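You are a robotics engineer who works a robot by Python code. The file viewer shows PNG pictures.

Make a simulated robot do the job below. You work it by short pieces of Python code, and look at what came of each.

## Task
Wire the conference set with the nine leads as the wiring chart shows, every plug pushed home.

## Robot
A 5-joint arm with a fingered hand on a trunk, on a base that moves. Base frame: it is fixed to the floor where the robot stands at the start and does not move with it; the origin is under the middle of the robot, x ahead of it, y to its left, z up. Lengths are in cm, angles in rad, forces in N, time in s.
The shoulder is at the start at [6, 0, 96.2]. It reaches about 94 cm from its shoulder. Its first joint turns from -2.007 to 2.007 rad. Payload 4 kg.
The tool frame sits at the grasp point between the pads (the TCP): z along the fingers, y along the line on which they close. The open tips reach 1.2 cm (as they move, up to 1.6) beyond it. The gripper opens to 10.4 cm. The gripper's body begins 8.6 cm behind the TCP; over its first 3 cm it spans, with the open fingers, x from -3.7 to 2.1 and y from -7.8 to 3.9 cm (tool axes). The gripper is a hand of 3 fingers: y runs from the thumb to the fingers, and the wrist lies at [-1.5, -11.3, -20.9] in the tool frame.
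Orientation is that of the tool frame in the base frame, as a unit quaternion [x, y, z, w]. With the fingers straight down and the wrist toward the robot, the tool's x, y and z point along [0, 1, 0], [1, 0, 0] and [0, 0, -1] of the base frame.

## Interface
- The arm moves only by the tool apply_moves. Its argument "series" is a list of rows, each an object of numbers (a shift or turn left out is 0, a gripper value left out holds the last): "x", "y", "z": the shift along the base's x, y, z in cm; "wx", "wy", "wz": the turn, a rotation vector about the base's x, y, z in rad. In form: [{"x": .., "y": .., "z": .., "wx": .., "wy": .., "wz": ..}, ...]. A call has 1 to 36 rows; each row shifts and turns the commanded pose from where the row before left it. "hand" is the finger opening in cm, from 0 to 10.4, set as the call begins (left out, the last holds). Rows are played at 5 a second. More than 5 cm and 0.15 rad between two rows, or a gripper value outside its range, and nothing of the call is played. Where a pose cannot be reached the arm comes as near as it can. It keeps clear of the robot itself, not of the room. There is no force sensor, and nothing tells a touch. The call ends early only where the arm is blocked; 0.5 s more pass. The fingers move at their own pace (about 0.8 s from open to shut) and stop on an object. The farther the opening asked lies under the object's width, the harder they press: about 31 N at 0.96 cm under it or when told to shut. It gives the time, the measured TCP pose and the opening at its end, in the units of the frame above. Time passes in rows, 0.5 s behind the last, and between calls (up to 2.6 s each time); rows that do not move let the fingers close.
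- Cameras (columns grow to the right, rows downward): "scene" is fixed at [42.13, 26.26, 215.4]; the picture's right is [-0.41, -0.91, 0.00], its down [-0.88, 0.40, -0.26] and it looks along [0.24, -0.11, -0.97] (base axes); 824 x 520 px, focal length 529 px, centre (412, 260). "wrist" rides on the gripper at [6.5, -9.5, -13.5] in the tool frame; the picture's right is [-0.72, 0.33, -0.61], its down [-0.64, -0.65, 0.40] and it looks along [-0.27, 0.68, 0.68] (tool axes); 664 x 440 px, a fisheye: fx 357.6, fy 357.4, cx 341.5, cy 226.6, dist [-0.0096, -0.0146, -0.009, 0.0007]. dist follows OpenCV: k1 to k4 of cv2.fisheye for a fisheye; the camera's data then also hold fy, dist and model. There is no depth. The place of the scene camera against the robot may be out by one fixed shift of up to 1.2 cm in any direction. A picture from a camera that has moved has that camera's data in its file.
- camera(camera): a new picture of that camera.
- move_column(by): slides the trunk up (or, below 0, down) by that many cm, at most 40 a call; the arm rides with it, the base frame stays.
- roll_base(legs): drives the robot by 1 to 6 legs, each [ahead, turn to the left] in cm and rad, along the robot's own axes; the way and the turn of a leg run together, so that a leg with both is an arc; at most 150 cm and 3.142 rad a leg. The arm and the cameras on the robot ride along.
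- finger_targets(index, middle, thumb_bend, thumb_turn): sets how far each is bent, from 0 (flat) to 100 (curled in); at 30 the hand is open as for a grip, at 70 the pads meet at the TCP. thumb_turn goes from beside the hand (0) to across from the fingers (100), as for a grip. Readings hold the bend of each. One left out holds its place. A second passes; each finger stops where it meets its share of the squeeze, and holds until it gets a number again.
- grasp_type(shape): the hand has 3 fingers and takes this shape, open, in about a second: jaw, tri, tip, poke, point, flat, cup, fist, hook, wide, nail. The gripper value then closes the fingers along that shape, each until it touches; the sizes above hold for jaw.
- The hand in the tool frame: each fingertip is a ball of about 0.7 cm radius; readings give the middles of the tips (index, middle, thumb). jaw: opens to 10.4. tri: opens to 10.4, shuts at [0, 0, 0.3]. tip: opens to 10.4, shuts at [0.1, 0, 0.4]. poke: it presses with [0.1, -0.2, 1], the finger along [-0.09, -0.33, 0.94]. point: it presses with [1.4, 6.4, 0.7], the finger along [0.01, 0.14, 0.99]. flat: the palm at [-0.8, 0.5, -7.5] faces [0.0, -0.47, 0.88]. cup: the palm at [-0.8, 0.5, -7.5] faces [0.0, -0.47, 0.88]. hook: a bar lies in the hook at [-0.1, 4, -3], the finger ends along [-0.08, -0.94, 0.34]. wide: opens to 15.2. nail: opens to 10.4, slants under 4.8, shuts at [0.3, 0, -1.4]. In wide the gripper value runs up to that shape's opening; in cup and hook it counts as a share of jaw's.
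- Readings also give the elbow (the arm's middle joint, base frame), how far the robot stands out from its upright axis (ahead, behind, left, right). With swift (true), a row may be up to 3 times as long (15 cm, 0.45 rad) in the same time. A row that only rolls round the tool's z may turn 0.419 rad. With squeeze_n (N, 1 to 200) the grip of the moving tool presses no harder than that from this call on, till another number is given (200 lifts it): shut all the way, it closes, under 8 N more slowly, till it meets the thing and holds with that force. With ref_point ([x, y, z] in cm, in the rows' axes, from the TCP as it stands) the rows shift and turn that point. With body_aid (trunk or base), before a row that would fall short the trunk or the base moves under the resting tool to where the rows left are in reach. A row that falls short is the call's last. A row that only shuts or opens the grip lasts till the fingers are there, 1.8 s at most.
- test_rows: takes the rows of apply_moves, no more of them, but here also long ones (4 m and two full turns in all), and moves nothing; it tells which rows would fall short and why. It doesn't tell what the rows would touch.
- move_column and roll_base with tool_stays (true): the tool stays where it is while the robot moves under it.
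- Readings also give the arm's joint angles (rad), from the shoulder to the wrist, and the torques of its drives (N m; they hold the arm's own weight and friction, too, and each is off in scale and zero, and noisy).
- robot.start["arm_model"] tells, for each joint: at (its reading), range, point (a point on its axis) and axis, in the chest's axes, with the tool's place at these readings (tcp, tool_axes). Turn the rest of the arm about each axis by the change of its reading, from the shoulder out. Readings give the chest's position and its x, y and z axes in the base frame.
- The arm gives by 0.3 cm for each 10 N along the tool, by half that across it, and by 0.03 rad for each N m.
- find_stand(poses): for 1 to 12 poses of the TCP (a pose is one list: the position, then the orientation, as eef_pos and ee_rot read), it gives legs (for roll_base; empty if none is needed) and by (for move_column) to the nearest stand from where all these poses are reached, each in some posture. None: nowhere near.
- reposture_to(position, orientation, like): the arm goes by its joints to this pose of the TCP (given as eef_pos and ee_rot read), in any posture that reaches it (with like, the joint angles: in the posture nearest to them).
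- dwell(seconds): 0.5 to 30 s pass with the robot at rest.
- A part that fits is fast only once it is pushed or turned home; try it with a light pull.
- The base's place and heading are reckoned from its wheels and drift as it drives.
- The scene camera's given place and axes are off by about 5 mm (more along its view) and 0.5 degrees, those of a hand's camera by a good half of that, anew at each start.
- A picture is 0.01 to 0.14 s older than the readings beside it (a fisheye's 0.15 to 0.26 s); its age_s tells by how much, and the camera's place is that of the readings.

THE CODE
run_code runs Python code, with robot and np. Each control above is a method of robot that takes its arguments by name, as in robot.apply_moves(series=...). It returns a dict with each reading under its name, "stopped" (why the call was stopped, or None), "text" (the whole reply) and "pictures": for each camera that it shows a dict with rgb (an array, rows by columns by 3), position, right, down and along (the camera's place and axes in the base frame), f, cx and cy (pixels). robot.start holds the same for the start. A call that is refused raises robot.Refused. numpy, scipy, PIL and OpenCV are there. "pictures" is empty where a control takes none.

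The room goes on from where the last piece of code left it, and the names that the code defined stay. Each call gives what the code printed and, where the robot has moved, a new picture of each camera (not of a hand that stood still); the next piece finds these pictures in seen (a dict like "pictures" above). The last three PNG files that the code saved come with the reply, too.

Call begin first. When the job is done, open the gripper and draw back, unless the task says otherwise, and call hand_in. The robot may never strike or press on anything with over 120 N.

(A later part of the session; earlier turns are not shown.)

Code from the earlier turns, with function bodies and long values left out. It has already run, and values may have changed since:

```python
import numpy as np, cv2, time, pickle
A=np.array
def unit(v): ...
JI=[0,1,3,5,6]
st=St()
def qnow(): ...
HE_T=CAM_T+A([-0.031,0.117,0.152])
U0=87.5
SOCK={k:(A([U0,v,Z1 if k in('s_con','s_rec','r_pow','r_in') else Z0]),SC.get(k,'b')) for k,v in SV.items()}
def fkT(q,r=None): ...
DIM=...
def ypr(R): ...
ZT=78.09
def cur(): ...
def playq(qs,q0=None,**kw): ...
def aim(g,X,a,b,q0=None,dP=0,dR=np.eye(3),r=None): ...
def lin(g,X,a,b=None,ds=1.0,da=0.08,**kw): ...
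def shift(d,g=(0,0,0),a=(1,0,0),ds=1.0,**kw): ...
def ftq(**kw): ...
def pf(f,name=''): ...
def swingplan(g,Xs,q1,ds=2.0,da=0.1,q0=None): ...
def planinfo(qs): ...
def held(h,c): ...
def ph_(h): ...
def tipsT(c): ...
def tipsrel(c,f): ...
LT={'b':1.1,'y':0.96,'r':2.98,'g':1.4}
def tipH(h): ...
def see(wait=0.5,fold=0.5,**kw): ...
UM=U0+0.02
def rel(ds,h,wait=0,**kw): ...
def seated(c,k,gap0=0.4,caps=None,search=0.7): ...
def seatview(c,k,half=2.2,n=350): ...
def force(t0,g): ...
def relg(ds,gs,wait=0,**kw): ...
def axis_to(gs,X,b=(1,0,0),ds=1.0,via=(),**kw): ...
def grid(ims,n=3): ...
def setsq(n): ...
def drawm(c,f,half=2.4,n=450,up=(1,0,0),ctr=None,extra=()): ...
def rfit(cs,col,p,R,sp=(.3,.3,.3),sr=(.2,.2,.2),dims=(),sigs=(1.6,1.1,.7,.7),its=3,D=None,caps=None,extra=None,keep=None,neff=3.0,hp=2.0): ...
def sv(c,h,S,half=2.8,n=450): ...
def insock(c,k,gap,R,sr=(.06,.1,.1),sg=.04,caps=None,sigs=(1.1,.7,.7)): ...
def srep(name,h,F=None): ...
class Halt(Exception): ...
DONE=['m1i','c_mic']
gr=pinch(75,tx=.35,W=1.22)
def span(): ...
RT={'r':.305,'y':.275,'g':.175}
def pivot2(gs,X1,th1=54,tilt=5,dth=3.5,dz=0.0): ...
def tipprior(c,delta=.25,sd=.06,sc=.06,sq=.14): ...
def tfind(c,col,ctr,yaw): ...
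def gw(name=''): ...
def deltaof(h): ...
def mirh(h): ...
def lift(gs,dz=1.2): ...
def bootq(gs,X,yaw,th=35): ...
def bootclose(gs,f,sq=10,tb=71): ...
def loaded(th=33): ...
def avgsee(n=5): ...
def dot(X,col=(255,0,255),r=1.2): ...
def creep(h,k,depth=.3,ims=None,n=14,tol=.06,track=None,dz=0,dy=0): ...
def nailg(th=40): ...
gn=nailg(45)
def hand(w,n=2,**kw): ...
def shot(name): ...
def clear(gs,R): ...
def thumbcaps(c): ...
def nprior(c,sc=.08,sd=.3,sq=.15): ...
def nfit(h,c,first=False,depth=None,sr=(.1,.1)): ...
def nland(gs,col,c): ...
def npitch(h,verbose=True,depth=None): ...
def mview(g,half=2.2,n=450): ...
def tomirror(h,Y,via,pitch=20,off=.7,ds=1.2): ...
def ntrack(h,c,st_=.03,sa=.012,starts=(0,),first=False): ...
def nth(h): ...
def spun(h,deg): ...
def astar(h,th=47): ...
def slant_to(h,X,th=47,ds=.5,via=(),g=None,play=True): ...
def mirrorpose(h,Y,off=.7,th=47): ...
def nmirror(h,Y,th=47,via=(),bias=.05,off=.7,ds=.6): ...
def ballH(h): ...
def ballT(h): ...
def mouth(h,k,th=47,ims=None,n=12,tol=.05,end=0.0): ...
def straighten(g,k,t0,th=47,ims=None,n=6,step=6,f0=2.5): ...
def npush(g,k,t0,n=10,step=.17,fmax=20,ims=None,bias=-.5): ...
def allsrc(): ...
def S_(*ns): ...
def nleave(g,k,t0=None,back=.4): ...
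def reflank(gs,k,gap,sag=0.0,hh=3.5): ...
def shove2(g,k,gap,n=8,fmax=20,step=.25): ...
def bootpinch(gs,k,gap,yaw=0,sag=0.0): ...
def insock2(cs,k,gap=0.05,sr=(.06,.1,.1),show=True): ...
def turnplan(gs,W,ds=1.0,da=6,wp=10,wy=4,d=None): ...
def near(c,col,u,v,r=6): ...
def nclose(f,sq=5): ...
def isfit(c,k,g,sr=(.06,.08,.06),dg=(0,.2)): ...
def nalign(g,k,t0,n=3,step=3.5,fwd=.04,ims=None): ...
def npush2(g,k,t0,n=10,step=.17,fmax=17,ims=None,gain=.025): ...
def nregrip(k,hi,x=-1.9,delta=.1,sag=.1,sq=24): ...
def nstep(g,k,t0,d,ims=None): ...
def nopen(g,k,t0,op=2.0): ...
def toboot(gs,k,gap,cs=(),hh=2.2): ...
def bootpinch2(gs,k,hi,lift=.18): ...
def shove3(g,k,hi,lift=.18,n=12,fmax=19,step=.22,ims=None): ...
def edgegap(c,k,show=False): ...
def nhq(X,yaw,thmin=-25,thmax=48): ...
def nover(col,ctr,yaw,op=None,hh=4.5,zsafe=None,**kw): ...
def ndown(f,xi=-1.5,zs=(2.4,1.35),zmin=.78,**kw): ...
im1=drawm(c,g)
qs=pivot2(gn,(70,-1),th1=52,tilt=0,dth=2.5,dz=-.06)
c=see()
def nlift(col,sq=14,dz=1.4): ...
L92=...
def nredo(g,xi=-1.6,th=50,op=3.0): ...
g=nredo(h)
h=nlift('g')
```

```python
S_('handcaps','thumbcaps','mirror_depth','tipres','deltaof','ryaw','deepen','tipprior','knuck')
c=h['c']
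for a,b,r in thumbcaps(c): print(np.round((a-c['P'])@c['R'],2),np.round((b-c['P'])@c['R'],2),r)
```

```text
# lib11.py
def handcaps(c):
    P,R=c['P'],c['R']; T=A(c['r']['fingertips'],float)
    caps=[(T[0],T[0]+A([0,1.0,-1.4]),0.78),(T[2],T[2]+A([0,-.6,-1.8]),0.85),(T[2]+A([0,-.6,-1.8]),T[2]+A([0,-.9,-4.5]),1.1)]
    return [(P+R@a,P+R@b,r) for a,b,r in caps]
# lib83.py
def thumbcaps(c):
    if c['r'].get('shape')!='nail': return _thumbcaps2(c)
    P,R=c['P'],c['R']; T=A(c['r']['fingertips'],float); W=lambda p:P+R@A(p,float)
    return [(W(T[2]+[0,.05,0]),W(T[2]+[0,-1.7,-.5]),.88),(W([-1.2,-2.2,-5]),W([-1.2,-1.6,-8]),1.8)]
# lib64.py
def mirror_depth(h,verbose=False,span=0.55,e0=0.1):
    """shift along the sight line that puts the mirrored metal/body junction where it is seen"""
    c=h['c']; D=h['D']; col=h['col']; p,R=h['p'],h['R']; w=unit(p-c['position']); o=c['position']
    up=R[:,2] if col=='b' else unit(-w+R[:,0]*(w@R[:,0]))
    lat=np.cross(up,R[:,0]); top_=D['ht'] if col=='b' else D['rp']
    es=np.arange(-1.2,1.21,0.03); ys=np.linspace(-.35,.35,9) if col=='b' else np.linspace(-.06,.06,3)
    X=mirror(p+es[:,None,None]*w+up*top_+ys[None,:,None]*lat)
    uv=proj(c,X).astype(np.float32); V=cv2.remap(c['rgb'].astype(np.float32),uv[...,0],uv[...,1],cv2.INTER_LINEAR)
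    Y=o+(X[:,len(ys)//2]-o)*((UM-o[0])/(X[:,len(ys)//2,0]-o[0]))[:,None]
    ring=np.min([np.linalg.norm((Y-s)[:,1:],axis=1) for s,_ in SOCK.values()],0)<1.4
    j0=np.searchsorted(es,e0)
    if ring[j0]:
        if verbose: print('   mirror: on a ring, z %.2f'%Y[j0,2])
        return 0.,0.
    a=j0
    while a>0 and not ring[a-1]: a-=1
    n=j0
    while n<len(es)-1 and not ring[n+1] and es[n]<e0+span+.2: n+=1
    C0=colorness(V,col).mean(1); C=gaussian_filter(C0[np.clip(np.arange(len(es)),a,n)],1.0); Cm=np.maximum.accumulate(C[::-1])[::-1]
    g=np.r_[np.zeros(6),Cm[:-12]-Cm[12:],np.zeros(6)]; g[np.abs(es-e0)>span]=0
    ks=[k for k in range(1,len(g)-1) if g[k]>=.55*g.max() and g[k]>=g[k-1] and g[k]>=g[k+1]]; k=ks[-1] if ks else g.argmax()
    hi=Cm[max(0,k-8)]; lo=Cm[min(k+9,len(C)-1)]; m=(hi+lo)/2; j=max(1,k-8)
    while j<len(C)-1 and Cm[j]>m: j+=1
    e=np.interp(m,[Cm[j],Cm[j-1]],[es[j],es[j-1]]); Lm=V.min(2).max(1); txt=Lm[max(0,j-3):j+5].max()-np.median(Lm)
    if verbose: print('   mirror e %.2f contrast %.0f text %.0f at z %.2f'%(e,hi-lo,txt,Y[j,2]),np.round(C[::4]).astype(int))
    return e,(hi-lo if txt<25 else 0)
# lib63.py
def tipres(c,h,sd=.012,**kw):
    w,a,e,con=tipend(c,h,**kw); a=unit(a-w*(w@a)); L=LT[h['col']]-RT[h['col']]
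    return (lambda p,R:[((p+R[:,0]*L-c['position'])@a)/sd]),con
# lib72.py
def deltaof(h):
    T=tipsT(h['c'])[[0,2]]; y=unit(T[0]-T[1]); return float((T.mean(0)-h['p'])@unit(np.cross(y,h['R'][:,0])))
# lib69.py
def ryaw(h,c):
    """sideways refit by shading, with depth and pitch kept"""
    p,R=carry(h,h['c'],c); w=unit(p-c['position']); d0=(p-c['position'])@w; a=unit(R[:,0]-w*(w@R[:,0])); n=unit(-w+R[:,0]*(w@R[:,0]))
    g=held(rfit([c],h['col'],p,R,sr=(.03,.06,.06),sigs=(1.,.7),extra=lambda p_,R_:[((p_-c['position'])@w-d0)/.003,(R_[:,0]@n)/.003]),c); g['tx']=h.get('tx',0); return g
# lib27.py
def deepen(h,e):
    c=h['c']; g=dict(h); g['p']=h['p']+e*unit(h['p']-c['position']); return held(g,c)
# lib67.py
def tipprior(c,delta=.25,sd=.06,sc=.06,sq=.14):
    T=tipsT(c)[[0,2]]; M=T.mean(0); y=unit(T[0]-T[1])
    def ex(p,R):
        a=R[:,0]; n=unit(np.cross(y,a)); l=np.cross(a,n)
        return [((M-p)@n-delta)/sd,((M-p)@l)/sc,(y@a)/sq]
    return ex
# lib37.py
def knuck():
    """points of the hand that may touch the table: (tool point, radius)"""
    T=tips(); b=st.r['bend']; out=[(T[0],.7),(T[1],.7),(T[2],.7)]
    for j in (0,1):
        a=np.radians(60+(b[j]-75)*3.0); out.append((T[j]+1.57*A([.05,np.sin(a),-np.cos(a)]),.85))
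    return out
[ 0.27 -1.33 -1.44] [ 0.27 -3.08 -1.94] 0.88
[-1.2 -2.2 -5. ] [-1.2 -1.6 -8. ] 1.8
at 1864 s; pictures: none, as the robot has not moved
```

```python
L92+='''
NH=[((.4,.85,-1.3),(.3,2.6,-1.9),.85),((.3,2.6,-1.9),(.3,3.7,-4.2),1.0),((.3,3.7,-4.2),(.5,2.6,-8.3),1.25),((-.73,2.38,-2.88),(-1.2,3.2,-5.),1.0),((.3,-1.4,-1.45),(.2,-3.,-2.),.95),((.2,-3.,-2.),(0,-3.7,-4.6),1.1),((0,-3.5,-4.8),(-.6,-2.5,-8.5),1.9)]
def hpts(caps=None): 
    return A([[*(A(a)+(A(b)-A(a))*t),r] for a,b,r in (caps or NH) for t in np.linspace(0,1,5)])
def plugclear(q,L=3.9,caps=None,skip=()):
    P,R=fkT(q); H=hpts(caps); X=P+H[:,:3]@R.T; out=[]
    for k in DONE:
        if k in skip: continue
        S=SOCK[k][0]; d=X-S; d[:,0]=d[:,0]-np.clip(d[:,0],-L,0); out.append((round(float((np.linalg.norm(d,axis=1)-H[:,3]-.65).min()),2),k))
    return min(out),'panel %.2f'%(U0-(X[:,0]+H[:,3]).max())
'''
open('lib92.py','w').write(L92); exec(L92)
for Y in ([UM,-.4,92.],[UM,0.2,92.],[UM,0.3,85.3],[UM,6.4,85.3],[UM,5.2,91.6],[UM,2.9,89.7]):
    X=mirrorpose(h,A(Y),.45,42); q,e=aim(tipH(h),X,astar(h,42),[1,0,0],qnow()); print(Y,np.round(X,2),plugclear(q),np.round(fkT(q)[0]+fkT(q)[1]@HE_T,1))
for th in (42,30):
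    q,e=aim(tipH(h),SOCK['c_rec'][0]+A([.8 if th==30 else 0,0,0]),astar(h,th),[1,0,0],qnow()); print(th,plugclear(q),np.round(fkT(q)[0]+fkT(q)[1]@HE_T,1))
```

```text
[87.52, -0.4, 92.0] [87.05 -0.14 87.74] ((0.25, 'c_mic'), 'panel 2.09') [ 82.7  -1.6 103.6]
[87.52, 0.2, 92.0] [87.05  0.48 87.74] ((0.65, 'c_mic'), 'panel 2.09') [ 82.7  -1.  103.5]
[87.52, 0.3, 85.3] [87.05  0.58 81.04] ((2.89, 'c_mic'), 'panel 2.09') [82.7 -0.9 96.8]
[87.52, 6.4, 85.3] [87.05  6.88 81.06] ((-0.47, 'c_pow'), 'panel 2.09') [82.7  4.6 96.8]
[87.52, 5.2, 91.6] [87.05  5.64 87.36] ((2.37, 'c_pow'), 'panel 2.09') [ 82.7   3.5 103.1]
[87.52, 2.9, 89.7] [87.05  3.27 85.45] ((2.51, 'c_mic'), 'panel 2.09') [ 82.7   1.5 101.2]
42 ((1.97, 'c_mic'), 'panel 1.64') [ 83.2   1.1 101.2]
30 ((0.68, 'c_mic'), 'panel 0.79') [ 86.7   1.1 101.7]
at 1864 s; pictures: none, as the robot has not moved
```

```python
c=avgsee(3); ex=tipprior(c,.22,sd=.15,sc=.08,sq=.04)
g=min([held(rfit([c],'g',x['p'],x['R'],sr=(.05,.15,.15),sigs=(1.,.7,.7),extra=ex),c) for x in (h,spun(h,6),spun(h,-6))],key=lambda x:x['med']); g['tx']=.35; ph_(g); print(nth(g),deltaof(g)); h=g
k='c_rec'; S=SOCK[k][0]
h=nmirror(h,[UM,0.2,92.],th=42,via=[[78,1,87]],off=.45); grid([mview(h),drawm(h['c'],h)],2).save('fit.png')
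```

```text
held: tip [ 2.674 -0.647  0.173] axis [ 0.84  -0.19   0.508] theta 23.6 side 43.4 ypr [35.5 18.3 -2.2] cost 0.34 I,M,T [[-1.5, -0.97, 0.18], [-4.76, 0.88, 3.2], [-1.29, 1.27, 0.1]]
31.156326328517295 0.14611417104393343
tip [87.05   0.461 87.797] rows 26 zmin 78.2 umax 85.8 vmax 8.4
 width 0.63 bend [75.0, 100.0, 50.0, 100.0] [ 0.47  0.86 -1.34] [ 0.45 -1.39 -1.48] span 2.25
   theta 27.8 cost 0.28
   mirror e 0.03 contrast 9 text 4 at z 92.21 [10 11 11 12 12 12 12 11 11  9  7  4  2  1  2  1  1  0  0  0  0]
   mirror e 0.01 contrast 9 text 4 at z 92.21 [11 11 12 12 12 12 11 11 10  8  6  4  2  1  2  2  2  2  2  2  2]
  held: tip [ 2.696 -0.617  0.144] axis [ 0.855 -0.202  0.478] theta 21.0 side 43.7 ypr [-7.5 10.  42.9] cost 0.28 I,M,T [[-1.5, -0.9, 0.24], [-4.69, 0.94, 3.49], [-1.19, 1.37, 0.17]]
delta 0.21 theta 29.2 rings 3
at 1873 s; pictures: scene, wrist, fit.png
```

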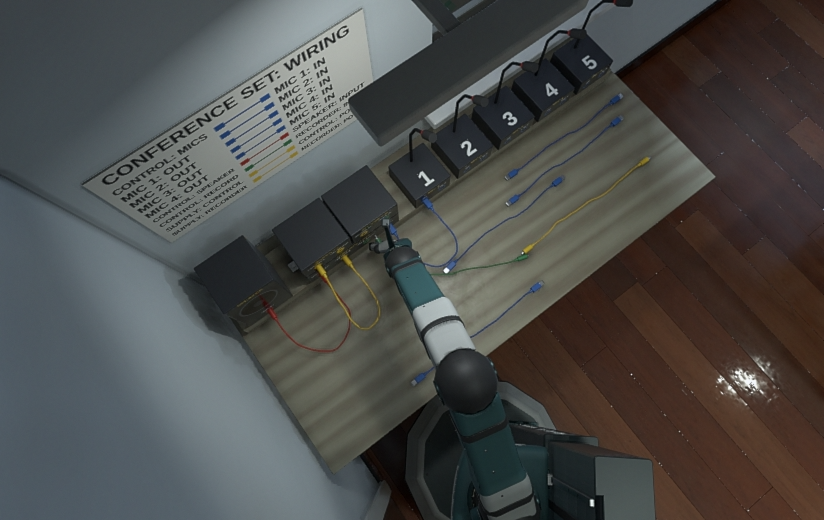

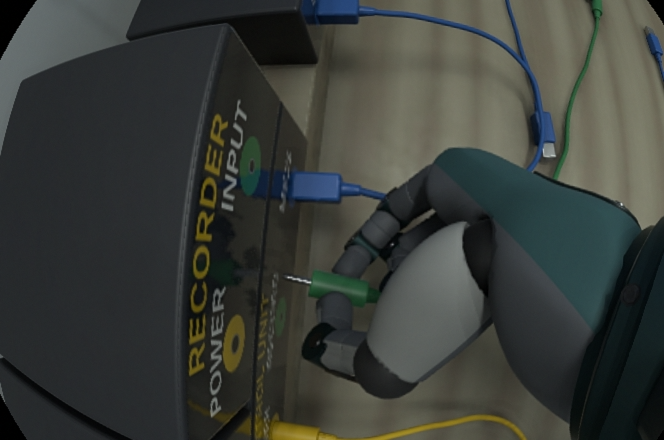

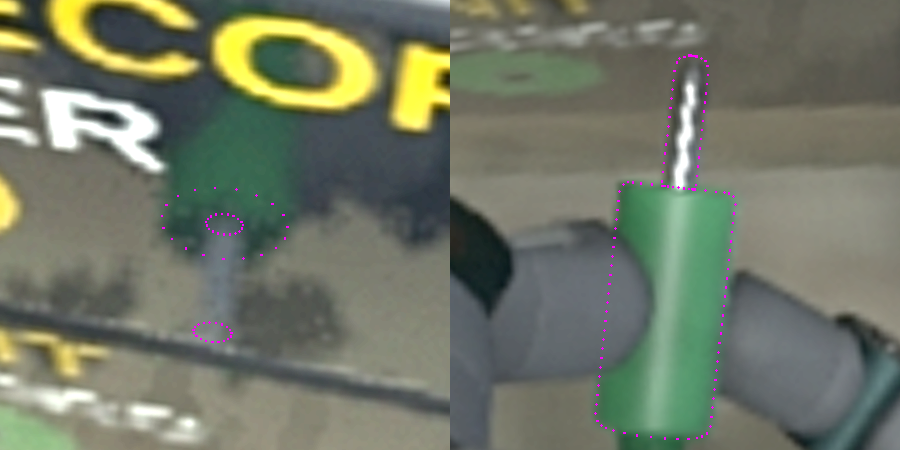

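```python
rel([[-.6,.5,0]],h); ims=[]; g,t0=mouth(h,k,th=40,ims=ims,end=-.12,n=14); grid(ims[-8:],4).save('push.png')
```

```text
ball-S [-0.66 -0.   -0.04] shift [-0. -0. -0.] th 28.8 w 0.62 F [ 0.  0. -0.] cost 0.23 rings 3
  ball-S [-0.28 -0.06  0.05] shift [-0.   -0.01  0.01] th 28.5 w 0.62 F [-0.1  0.1  0.3] cost 0.28 rings 2
  ball-S [-0.29 -0.05  0.04] shift [-0.    0.01 -0.01] th 28.7 w 0.62 F [ 0.4  0.2 -0.1] cost 0.25 rings 2
  ball-S [-0.36  0.01  0.04] shift [-0.    0.01 -0.  ] th 28.6 w 0.62 F [ 0.3  0.  -0.2] cost 0.22 rings 2
  ball-S [-0.21  0.03 -0.09] shift [0.   0.   0.01] th 28.4 w 0.62 F [ 0.  -0.1  0.3] cost 0.25 rings 2
  ball-S [-0.19  0.02  0.01] shift [-0. -0. -0.] th 28.5 w 0.62 F [ 0.4 -0.1 -0.2] cost 0.26 rings 2
  ball-S [-0.11 -0.04 -0.04] shift [-0.    0.   -0.02] th 28.8 w 0.62 F [-0.2  0.1  0.3] cost 0.27 rings 2
  ball-S [0.03 0.01 0.03] shift [-0.01 -0.03 -0.  ] th 28.0 w 0.62 F [0.1 0.4 0.3] cost 0.28 rings 2
  ball-S [ 0.1  -0.02  0.05] shift [-0.06 -0.07  0.01] th 27.0 w 0.65 F [ 2.3 -0.1 -0.4] cost 0.31 rings 2
  resistance
at 1885 s; pictures: scene, wrist, push.png
```

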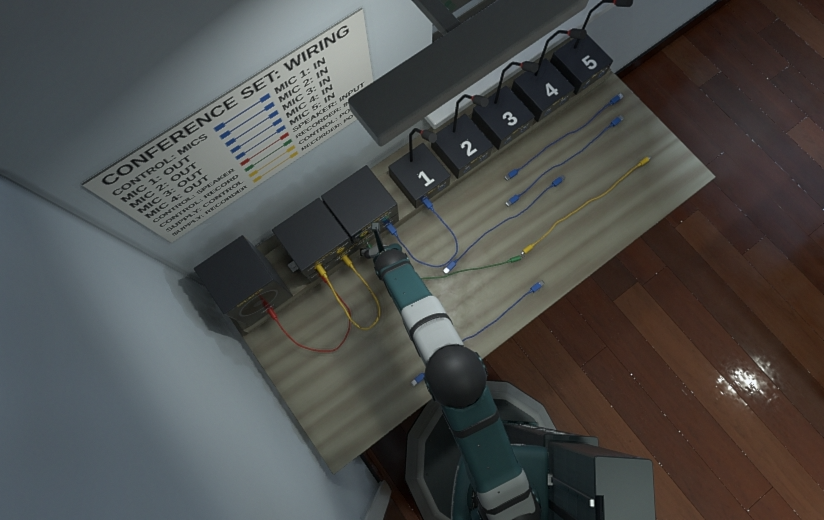

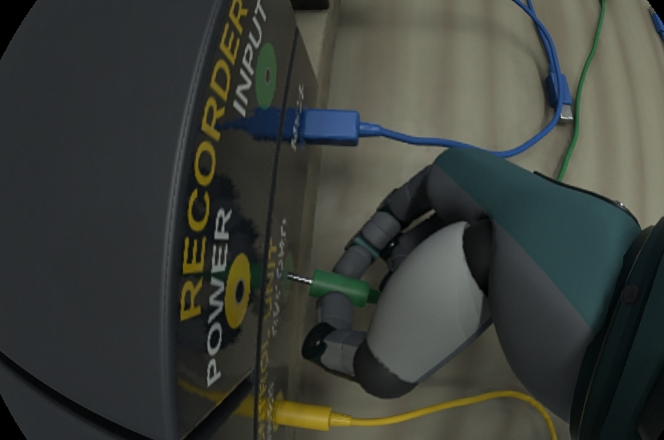

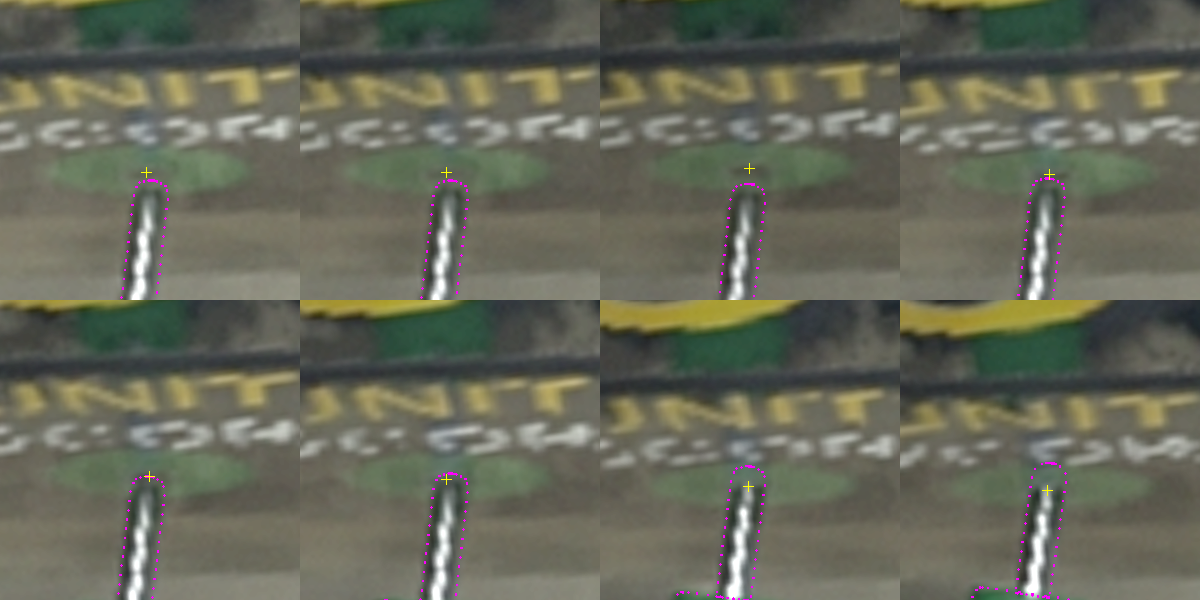

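```python
L92+='''
def mouthH(g,inside=.08):
    """tool point on the plug's axis just inside the panel"""
    s=(U0+inside-g['p'][0])/g['R'][0,0]; return g['ph']+g['Rh'][:,0]*min(s,LT[g['col']]-RT[g['col']])
def nrep(name,g,k,F):
    S=SOCK[k][0]; g['gap']=(U0-g['p'][0])/g['R'][0,0]; g['F']=F; c=g['c']; X=g['p']+g['R'][:,0]*g['gap']-S
    print('  %s gap %.2f'%(name,g['gap']),'at mouth',np.round(X[1:],2),'ypr',np.round(ypr(g['R'])[:2],1),'th %.1f'%nth(g),'pinch x %.2f'%A(tipsrel(c,g)).mean(0)[0],'w',st.r['grip_width'],'F',np.round(F,1),'cost %.2f'%g['med'],'rings',len(c['rings']))
def nlevel(g,k,t0,n=5,step=3.5,rest=3,f0=2.,ims=None):
    S=SOCK[k][0]
    for j in range(n):
        c=g['c']; a=g['R'][:,0]; an=np.degrees(np.arccos(a[0]))
        if an<rest+.5: break
        b=unit(a+(A([1.,0,0])-a)*min(an-rest,step)/an); m=mouthH(g); F=force(t0,m); d=A([np.clip((f0-F[0])*.04+.03,-.05,.11),*np.clip(-F[1:]*.02,-.05,.05)])
        P,R=cur(); lin(m,P+R@m+d,g['Rh'][:,0],R@c['R'].T@b,ds=.3,da=.025); c=see(); g=ntrack(g,c,st_=.05,sa=.02); nrep('level',g,k,force(t0,m))
        if ims is not None: ims.append(sv(c,g,S,half=2.4,n=300))
    return g
def nfeed(g,k,t0,n=8,step=.16,fmax=6.5,gmin=.45,ims=None):
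    S=SOCK[k][0]; F=force(t0,mouthH(g))
    for j in range(n):
        rel([[step,*np.clip(-F[1:]*.025,-.06,.06)]],g); c=see(); g=ntrack(g,c,st_=.05,sa=.02); F=force(t0,mouthH(g)); nrep('feed',g,k,F)
        if ims is not None: ims.append(sv(c,g,S,half=2.4,n=300))
        if F[0]>fmax or g['gap']<gmin or U0-tipsT(c)[[0,2],0].max()<1.05: break
    return g
'''
open('lib92.py','w').write(L92); exec(L92)
ims=[]; nrep('start',g,k,force(t0,mouthH(g))); g=nlevel(g,k,t0,ims=ims); grid(ims[-8:],4).save('push.png')
```

```text
start gap 1.13 at mouth [-0.    0.03] ypr [-9.3  9.1] th 27.0 pinch x -1.34 w 0.65 F [ 2.3 -0.1 -0.4] cost 0.31 rings 2
  level gap 1.08 at mouth [0.03 0.01] ypr [-5.9  5.8] th 28.3 pinch x -1.43 w 0.57 F [ 2.2  0.2 -0.5] cost 0.34 rings 2
  level gap 1.05 at mouth [-0.02  0.01] ypr [-4.3  3.1] th 27.7 pinch x -1.38 w 0.52 F [0.7 0.  1. ] cost 0.53 rings 0
  level gap 0.98 at mouth [-0.05  0.05] ypr [-2.2  1.8] th 27.8 pinch x -1.43 w 0.54 F [ 0.  -0.2  1.1] cost 0.49 rings 0
at 1889 s; pictures: scene, wrist, push.png
```

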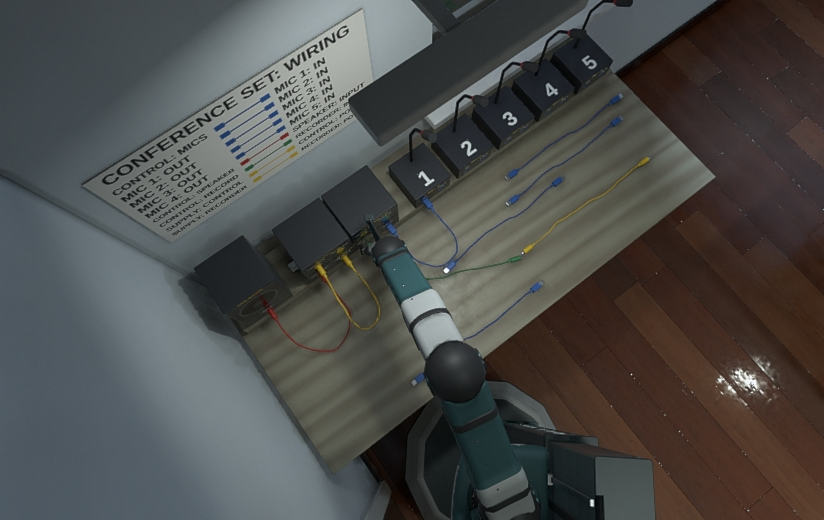

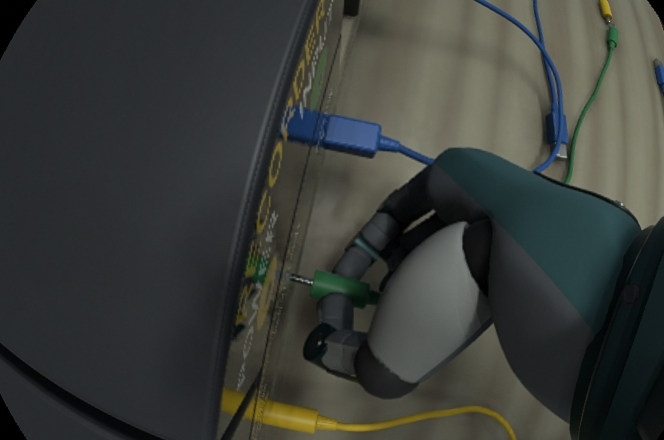

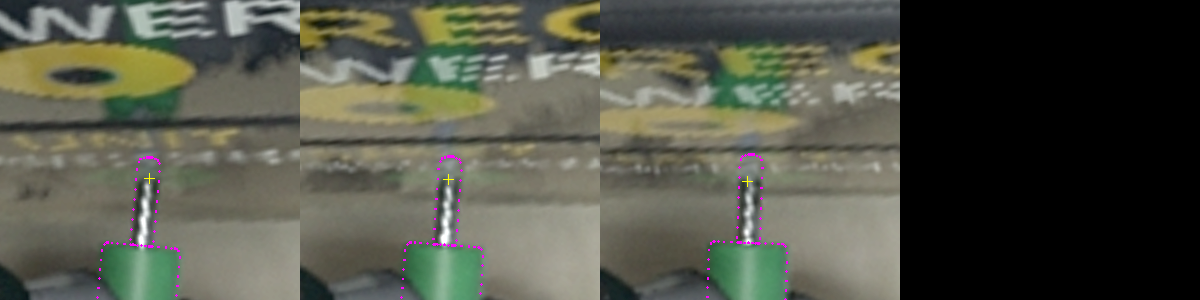

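```python
ims=[]; g=nfeed(g,k,t0,ims=ims,n=8,gmin=.3); grid(ims[-8:],4).save('push.png'); print(plugclear(qnow()))
```

```text
feed gap 1.01 at mouth [ 0.02 -0.11] ypr [-2.   1.3] th 28.3 pinch x -1.33 w 0.62 F [ 1.5 -0.4  0.8] cost 0.52 rings 0
  feed gap 0.90 at mouth [-0.06 -0.07] ypr [-2.   1.2] th 28.3 pinch x -1.38 w 0.61 F [ 3.5 -0.8  0.6] cost 0.53 rings 0
  feed gap 0.62 at mouth [ 0.06 -0.13] ypr [-2.1  1.5] th 28.2 pinch x -1.40 w 0.61 F [ 2.3 -0.4  0.6] cost 0.53 rings 0
  feed gap 0.59 at mouth [ 0.02 -0.1 ] ypr [-1.7  1.4] th 28.4 pinch x -1.37 w 0.61 F [ 3.9 -0.1  0.5] cost 0.55 rings 0
  feed gap 0.56 at mouth [0.11 0.01] ypr [-1.9  2.1] th 27.8 pinch x -1.33 w 0.61 F [6.7 0.6 0.5] cost 0.43 rings 0
((0.88, 'c_mic'), 'panel 0.68')
at 1894 s; pictures: scene, wrist, push.png
```

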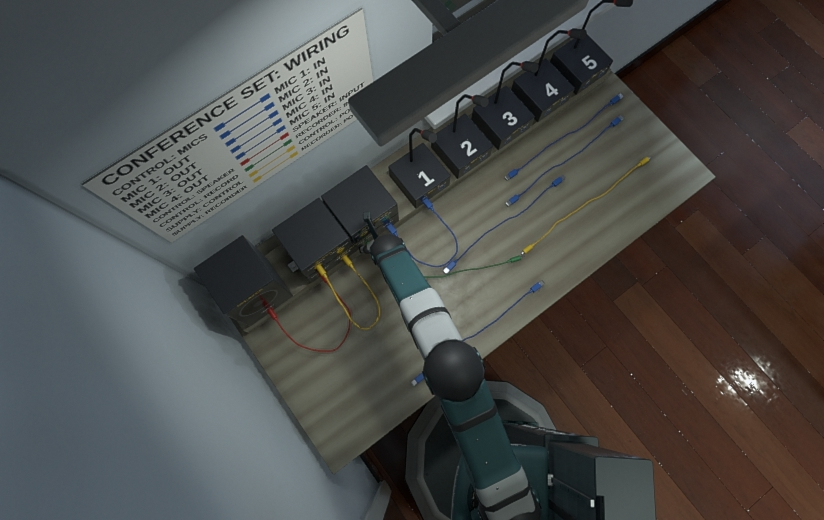

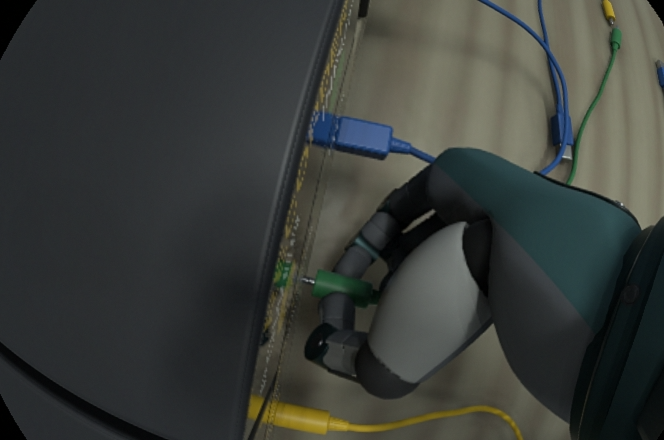

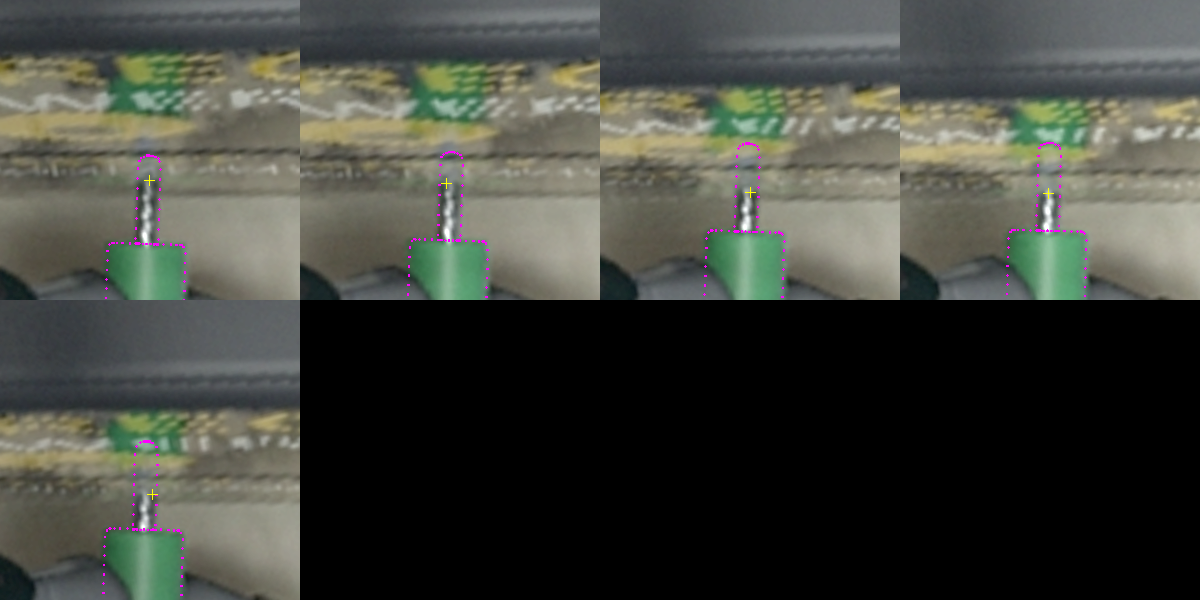

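```python
L92+='''
def nopen(g,k,t0,op=1.9):
    for j in range(4):
        F=force(t0,tipH(g))
        if abs(F[0])<2 and np.abs(F[1:]).max()<1.5: break
        rel([np.clip(-F*A([.045,.04,.04]),-.35,.35)],g); c=see()
    print('  unloaded',np.round(force(t0,tipH(g)),1)); hand(op,4); c=see()
    relg([[-.6,0,0],[-.7,0,.4],[-.6,-.2,1.0],[-.5,-.2,1.2]],gn); setsq(200)
    P,R=cur(); axis_to(gn,P+R@gn['g']+A([-.3,0,0]),ds=1); c=see()
    hi=isfit(c,k,dict(gap=g['gap'],R=np.eye(3)),sr=(.03,.1,.1),dg=(0,-.1)); srep('free',hi); return hi
'''
open('lib92.py','w').write(L92); exec(L92)
g=nfeed(g,k,t0,n=1,step=.14); hf=nopen(g,k,t0); c1=hf['c']; im1=sv(c1,hf,S,half=4,n=450)
if hf['med']>.6 or hf['gap']>.9: im1.save('halt.png'); raise Halt('in socket?')
hb=toboot(gr,k,hf['gap'],[c1]); grid([im1,sv(hb['c'],hb,S,half=4,n=450)],2).save('fit.png')
```

```text
feed gap 0.64 at mouth [ 0.09 -0.13] ypr [-0.6  0.7] th 29.7 pinch x -1.28 w 0.61 F [ 6.8 -0.3  0.4] cost 0.49 rings 0
  unloaded [ 1.2 -0.4 -0.8]
free gap 0.50 ypr [-0.6  4.4  0. ] cost 0.11 I,T [[-4.0, -1.74, 1.65], [-4.05, 0.98, 3.88]] 
c_rec gap 0.499 [-0.8  4.4  0. ] [-0.5   0.02 -0.01] cost 0.15
  rear-S [-3.09  0.06 -0.21]
at 1908 s; pictures: scene, wrist, fit.png
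```

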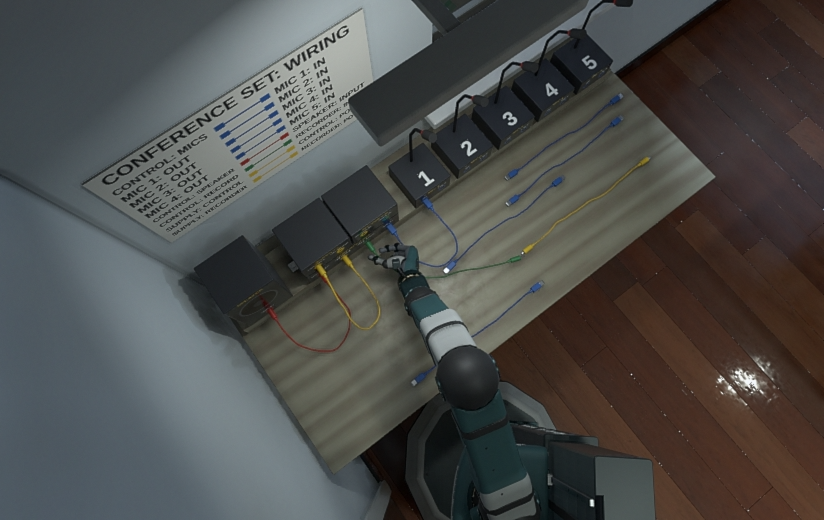

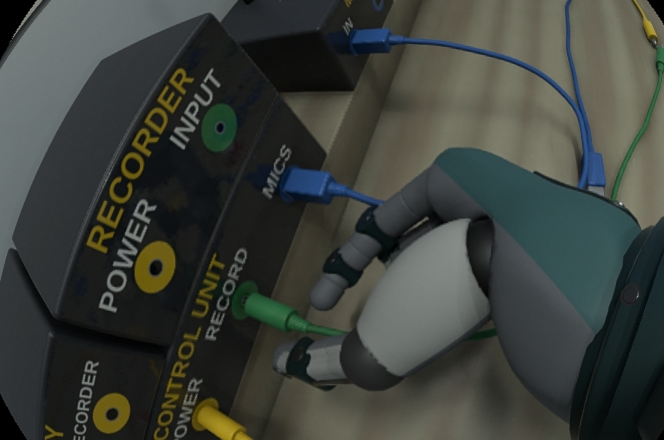

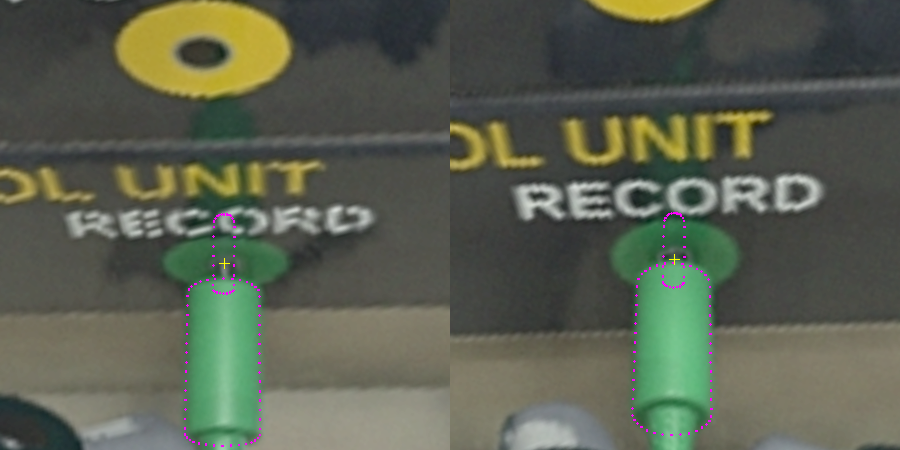

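```python
L92+='''
def finish(gs,k,hb,fmax=18):
    gb=bootpinch2(gs,k,hb); ims=[]; gap,F=shove3(gb,k,hb,ims=ims,fmax=fmax)
    relg([[-.3,0,0]],gb); setsq(200); relg([[-.35,0,0]],gb); ftq(thumb_bend=gs['tb']-9); y=cur()[1]@gb['y']
    relg([y*A([0,.4,.4])+A([-.3,0,0]),[-.4,0,1.],[-1,0,2],[-1,0,2]],gb); c=avgsee(2)
    hi=insock2([c],k,.02,sr=(.05,.015,.1))
    print('edge gap',np.round(edgegap(c,k) if SOCK[k][1]=='y' else seated(c,k,.05,search=.3),2)); grid(ims[-3:]+[seatview(c,k,2.8,300)],4).save('push.png'); return c
'''
open('lib92.py','w').write(L92); exec(L92)
c=finish(gr,k,hb)
```

```text
boot span 1.71
  push gap 0.50 [2.7 2.5] F [2.4 1.3 0.8] mid [-4.12 -0.1  -0.3 ] span 1.68 cost 0.15 rings 5
  push gap 0.45 [2.3 1.6] F [3.4 1.  0.8] mid [-4.07 -0.15 -0.09] span 1.48 cost 0.19 rings 5
  push gap 0.39 [2.8 1.4] F [4.4 0.9 1.8] mid [-4.03 -0.15 -0.  ] span 1.48 cost 0.16 rings 5
  push gap 0.38 [2.4 1.1] F [7.2 2.4 2.3] mid [-4.   -0.1   0.07] span 1.45 cost 0.14 rings 5
  push gap 0.38 [2.1 0.3] F [8.4 4.1 2.1] mid [-3.9  -0.02  0.13] span 1.49 cost 0.16 rings 5
  push gap 0.36 [2.1 0.5] F [11.8  2.9  1.4] mid [-3.89 -0.1   0.08] span 1.56 cost 0.17 rings 5
  push gap 0.31 [ 1.5 -0.2] F [15.4  4.9  2.6] mid [-3.79  0.06  0.09] span 1.78 cost 0.16 rings 5
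  push gap 0.28 [1.9 0.1] F [18.   5.3  2.7] mid [-3.79  0.04  0.11] span 1.76 cost 0.19 rings 5
  push gap 0.27 [1.9 0. ] F [19.8  4.9  2.8] mid [-3.78  0.06  0.14] span 1.65 cost 0.17 rings 5
c_rec gap 0.002 [ 0.8  0.3 -0. ] [-0.    0.01  0.01] cost 0.15
edge gap [ 0.37 17.47]
at 1926 s; pictures: scene, wrist, push.png
```

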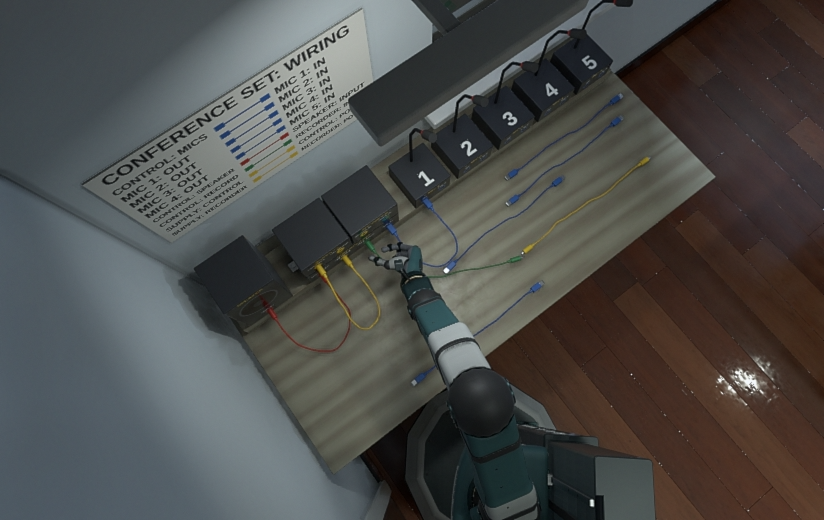

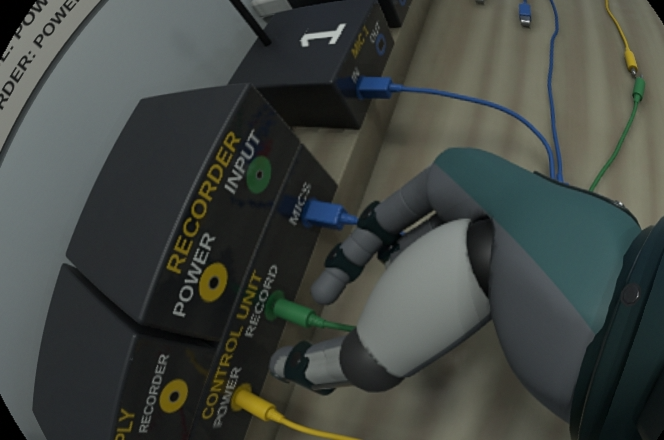

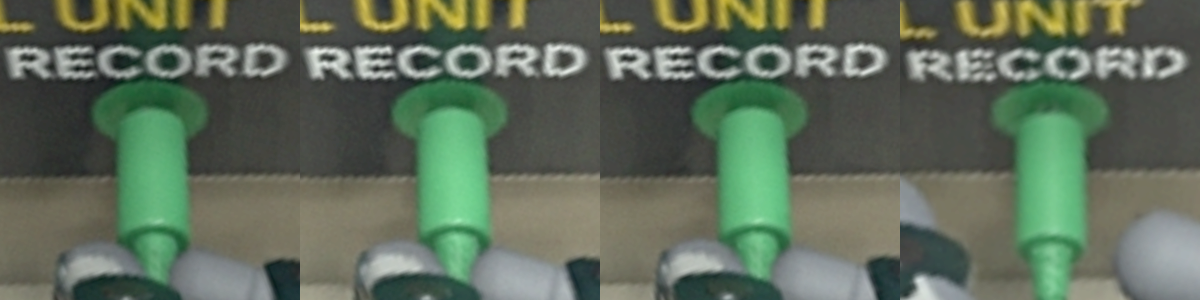

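```python
L92+='''
def insockm(cs,k,gaps=(0.02,.3,.55),sr=(.06,.08,.1)):
    hs=[insock2(cs,k,g,sr=sr,show=False) for g in gaps]; h=min(hs,key=lambda x:x['med']); h['c']=cs[-1]; h['rear']=h['p']-h['R'][:,0]*DIM[h['col']]['Lb']
    print(k,'gaps',[(round(x['gap'],2),round(x['med'],2)) for x in hs],'ypr',np.round(ypr(h['R'])[:2],1)); return h
def gapnow(c,k,g0):
    return edgegap(c,k)[0] if SOCK[k][1]=='y' else seated(c,k,g0,search=.45)[0]
def shove3(g,k,hi,lift=.18,n=14,fmax=19,step=.22,ims=None,fhome=16):
    """push by the boot: first onto the socket's axis, then free of side load"""
    S,col=SOCK[k]; L=DIM[col]['Lb']; c=see(); t0=tq(); F=np.zeros(3); y=c['R']@g['y']; y[0]=0; n_=np.cross(unit(y),[1.,0,0]); n_*=np.sign(n_[2]); gap=hi['gap']
    for j in range(n):
        T=tipsT(c)[[0,2]]-S; e=(T.mean(0)-n_*lift)[1:]; far=np.linalg.norm(e)>.22 and j<3 and np.abs(F[1:]).max()<1.5
        lat=np.clip(-e*.6,-.2,.2) if far else np.clip(-e*.2,-.05,.05)-np.clip((F[1:]-A([.04,.02])*F[0])*.035,-.12,.12)
        relg([[.1 if far else step if F[0]<12 else .17,*lat]],g); c=see(); F=force(t0,g['g']); T=tipsT(c)[[0,2]]-S
        hi=min([insock(c,k,g0,np.eye(3),sr=(.02,.02,.06)) for g0 in (gap,max(0,gap-.3))],key=lambda x:x['med']); gap=hi['gap']; ge=gapnow(c,k,gap)
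        print('  push gap %.2f edge %.2f'%(gap,ge),np.round(ypr(hi['R'])[:2],1),'F',np.round(F,1),'mid',np.round(T.mean(0),2),'span %.2f'%np.linalg.norm(T[0]-T[1]),'cost %.2f'%hi['med'],'rings',len(c['rings']))
        if ims is not None: ims.append(seatview(c,k,2.8,300))
        if F[0]>fmax or (F[0]>fhome and ge<.07) or F[2]<-7 or T[:,0].mean()>-(L+.15): break
    return gap,F
def letoff(gs,gb,k,F0=16):
    relg([[-.02*F0,0,0]],gb); setsq(200); relg([[-.35,0,0]],gb); ftq(thumb_bend=gs['tb']-9); y=cur()[1]@gb['y']
    relg([y*A([0,.4,.4])+A([-.3,0,0]),[-.4,0,1.],[-1,0,2],[-1,0,2]],gb); c=avgsee(2); insockm([c],k,sr=(.05,.015,.1)); print('edge gap %.2f'%gapnow(c,k,.15)); return c
def finish(gs,k,hb,fmax=24):
    gb=bootpinch2(gs,k,hb); ims=[]; gap,F=shove3(gb,k,hb,ims=ims,fmax=fmax); c=letoff(gs,gb,k,F[0]); grid(ims[-3:]+[seatview(c,k,2.8,300)],4).save('push.png'); return c
'''
open('lib92.py','w').write(L92); exec(L92)
hb=toboot(gr,k,.37,[c]); c=finish(gr,k,hb,fmax=27)
```

```text
c_rec gap 0.358 [ 0.1  2.5 -0. ] [-0.36 -0.    0.01] cost 0.15
  rear-S [-2.96 -0.01 -0.11]
  boot span 1.77
  push gap 0.33 edge 0.40 [2.6 2.2] F [ 1.2 -1.   1. ] mid [-3.89  0.01 -0.31] span 1.82 cost 0.13 rings 5
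  push gap 0.32 edge 0.35 [2.8 1. ] F [3.1 0.2 1.8] mid [-3.84 -0.08 -0.13] span 1.61 cost 0.15 rings 5
  push gap 0.30 edge 0.36 [3.  1.5] F [ 7.2 -1.7  1.6] mid [-3.76 -0.11 -0.1 ] span 1.58 cost 0.15 rings 5
  push gap 0.35 edge 0.36 [3.4 1. ] F [8.4 1.9 2.1] mid [-3.68 -0.17 -0.01] span 1.64 cost 0.18 rings 5
  push gap 0.27 edge 0.18 [2.5 0.3] F [10.5  2.   1.5] mid [-3.55 -0.05  0.02] span 1.82 cost 0.15 rings 5
  push gap 0.07 edge -0.03 [ 3.5 -0.7] F [11.8  2.2  1. ] mid [-3.36 -0.11 -0.  ] span 1.76 cost 0.17 rings 5
  push gap 0.10 edge 0.01 [ 3.6 -1.2] F [14.9  2.6  1.1] mid [-3.3  -0.14 -0.06] span 1.76 cost 0.18 rings 5
  push gap 0.06 edge -0.29 [ 3.9 -0.4] F [17.3  2.1  1.9] mid [-3.24 -0.18 -0.06] span 1.78 cost 0.18 rings 5
c_rec gaps [(np.float64(0.07), np.float64(0.15)), (np.float64(0.08), np.float64(0.16)), (np.float64(0.62), np.float64(0.5))] ypr [1.6 0.4]
edge gap -0.27
at 1948 s; pictures: scene, wrist, push.png
```

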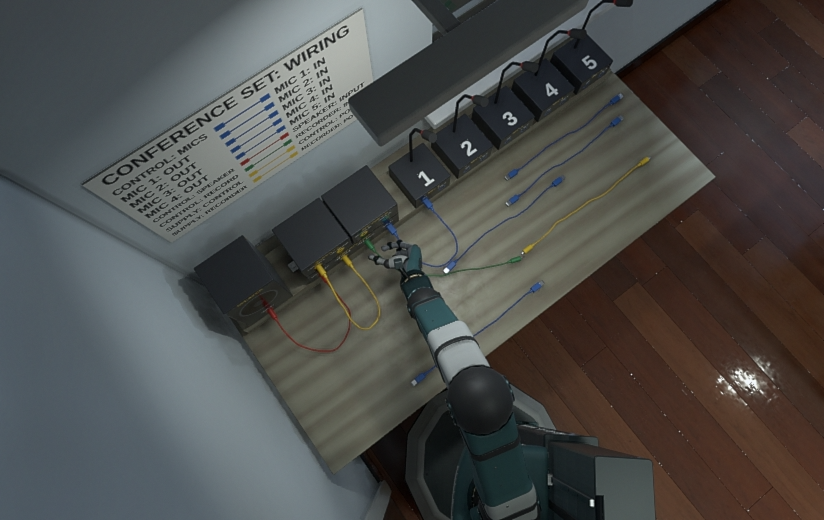

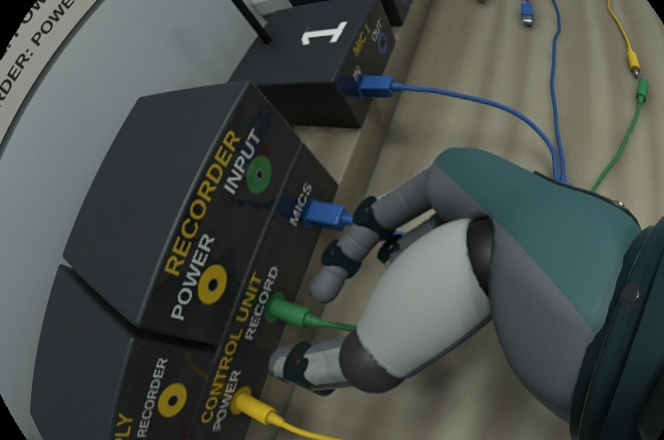

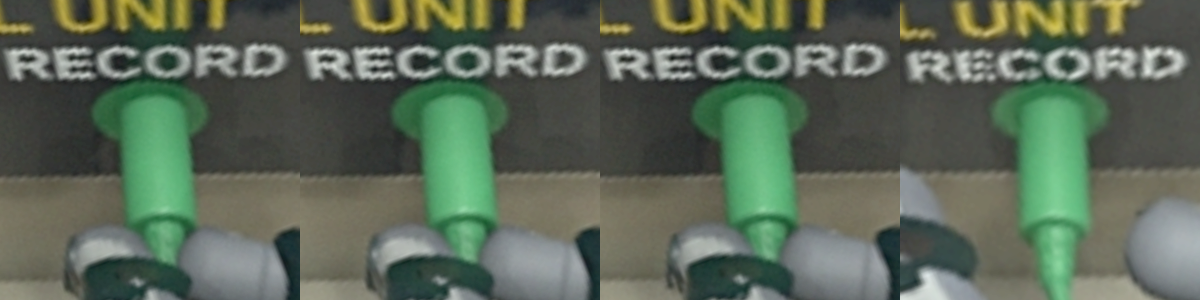

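```python
L92+='''
def gapnow(c,k,g0):
    return edgegap(c,k)[0] if SOCK[k][1] in 'yg' and g0<.3 else seated(c,k,g0,search=.3)[0]
'''
open('lib92.py','w').write(L92); exec(L92)
print(edgegap(c,k,True)); ca=c
P,R=cur(); q1,e=aim(gr['g'],A([82.,7,93.5]),gn['d'],[1,0,0],qnow()); qs=swingplan(gr['g'],[A([80.5,3,93.5]),A([82.,7,93.5])],q1); print(planinfo(qs)); playq(qs); cb=avgsee(3); print(cb['position'],len(cb['rings']),edgegap(cb,k,True),edgegap(cb,'c_pow'))
insockm([cb],k,sr=(.05,.015,.1)); insockm([ca,cb],k); grid([seatview(cb,k,2.4,400),seatview(cb,'c_pow',2.4,400),seatview(cb,'c_mic',2.4,400)],3).save('home.png')
```

```text
[32 34 35 34 35 36 39 44 51 56 60 62 63 64 65 66 66 66 67 67 67 68 68 68 68 68 69]
(np.float64(2.7755575615628914e-16), np.float64(34.63140115763111))
rows 4 zmin 88.8 umax 82.8 vmax 10.7
[39 33 32 35 37 38 40 43 48 53 57 60 62 63 64 65 65 66 67 68 68 68 68 68 68 68 68]
[ 76.794   4.378 109.083] 7 (np.float64(0.04000000000000031), np.float64(24.284687368396586)) (np.float64(2.7755575615628914e-16), np.float64(23.76201470949779))
c_rec gaps [(np.float64(0.07), np.float64(0.13)), (np.float64(0.08), np.float64(0.13)), (np.float64(0.5), np.float64(0.42))] ypr [ 1.4 -0.1]
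c_rec gaps [(np.float64(0.02), np.float64(0.14)), (np.float64(0.09), np.float64(0.14)), (np.float64(0.32), np.float64(0.45))] ypr [1.7 2.1]
at 1949 s; pictures: scene, wrist, home.png
```

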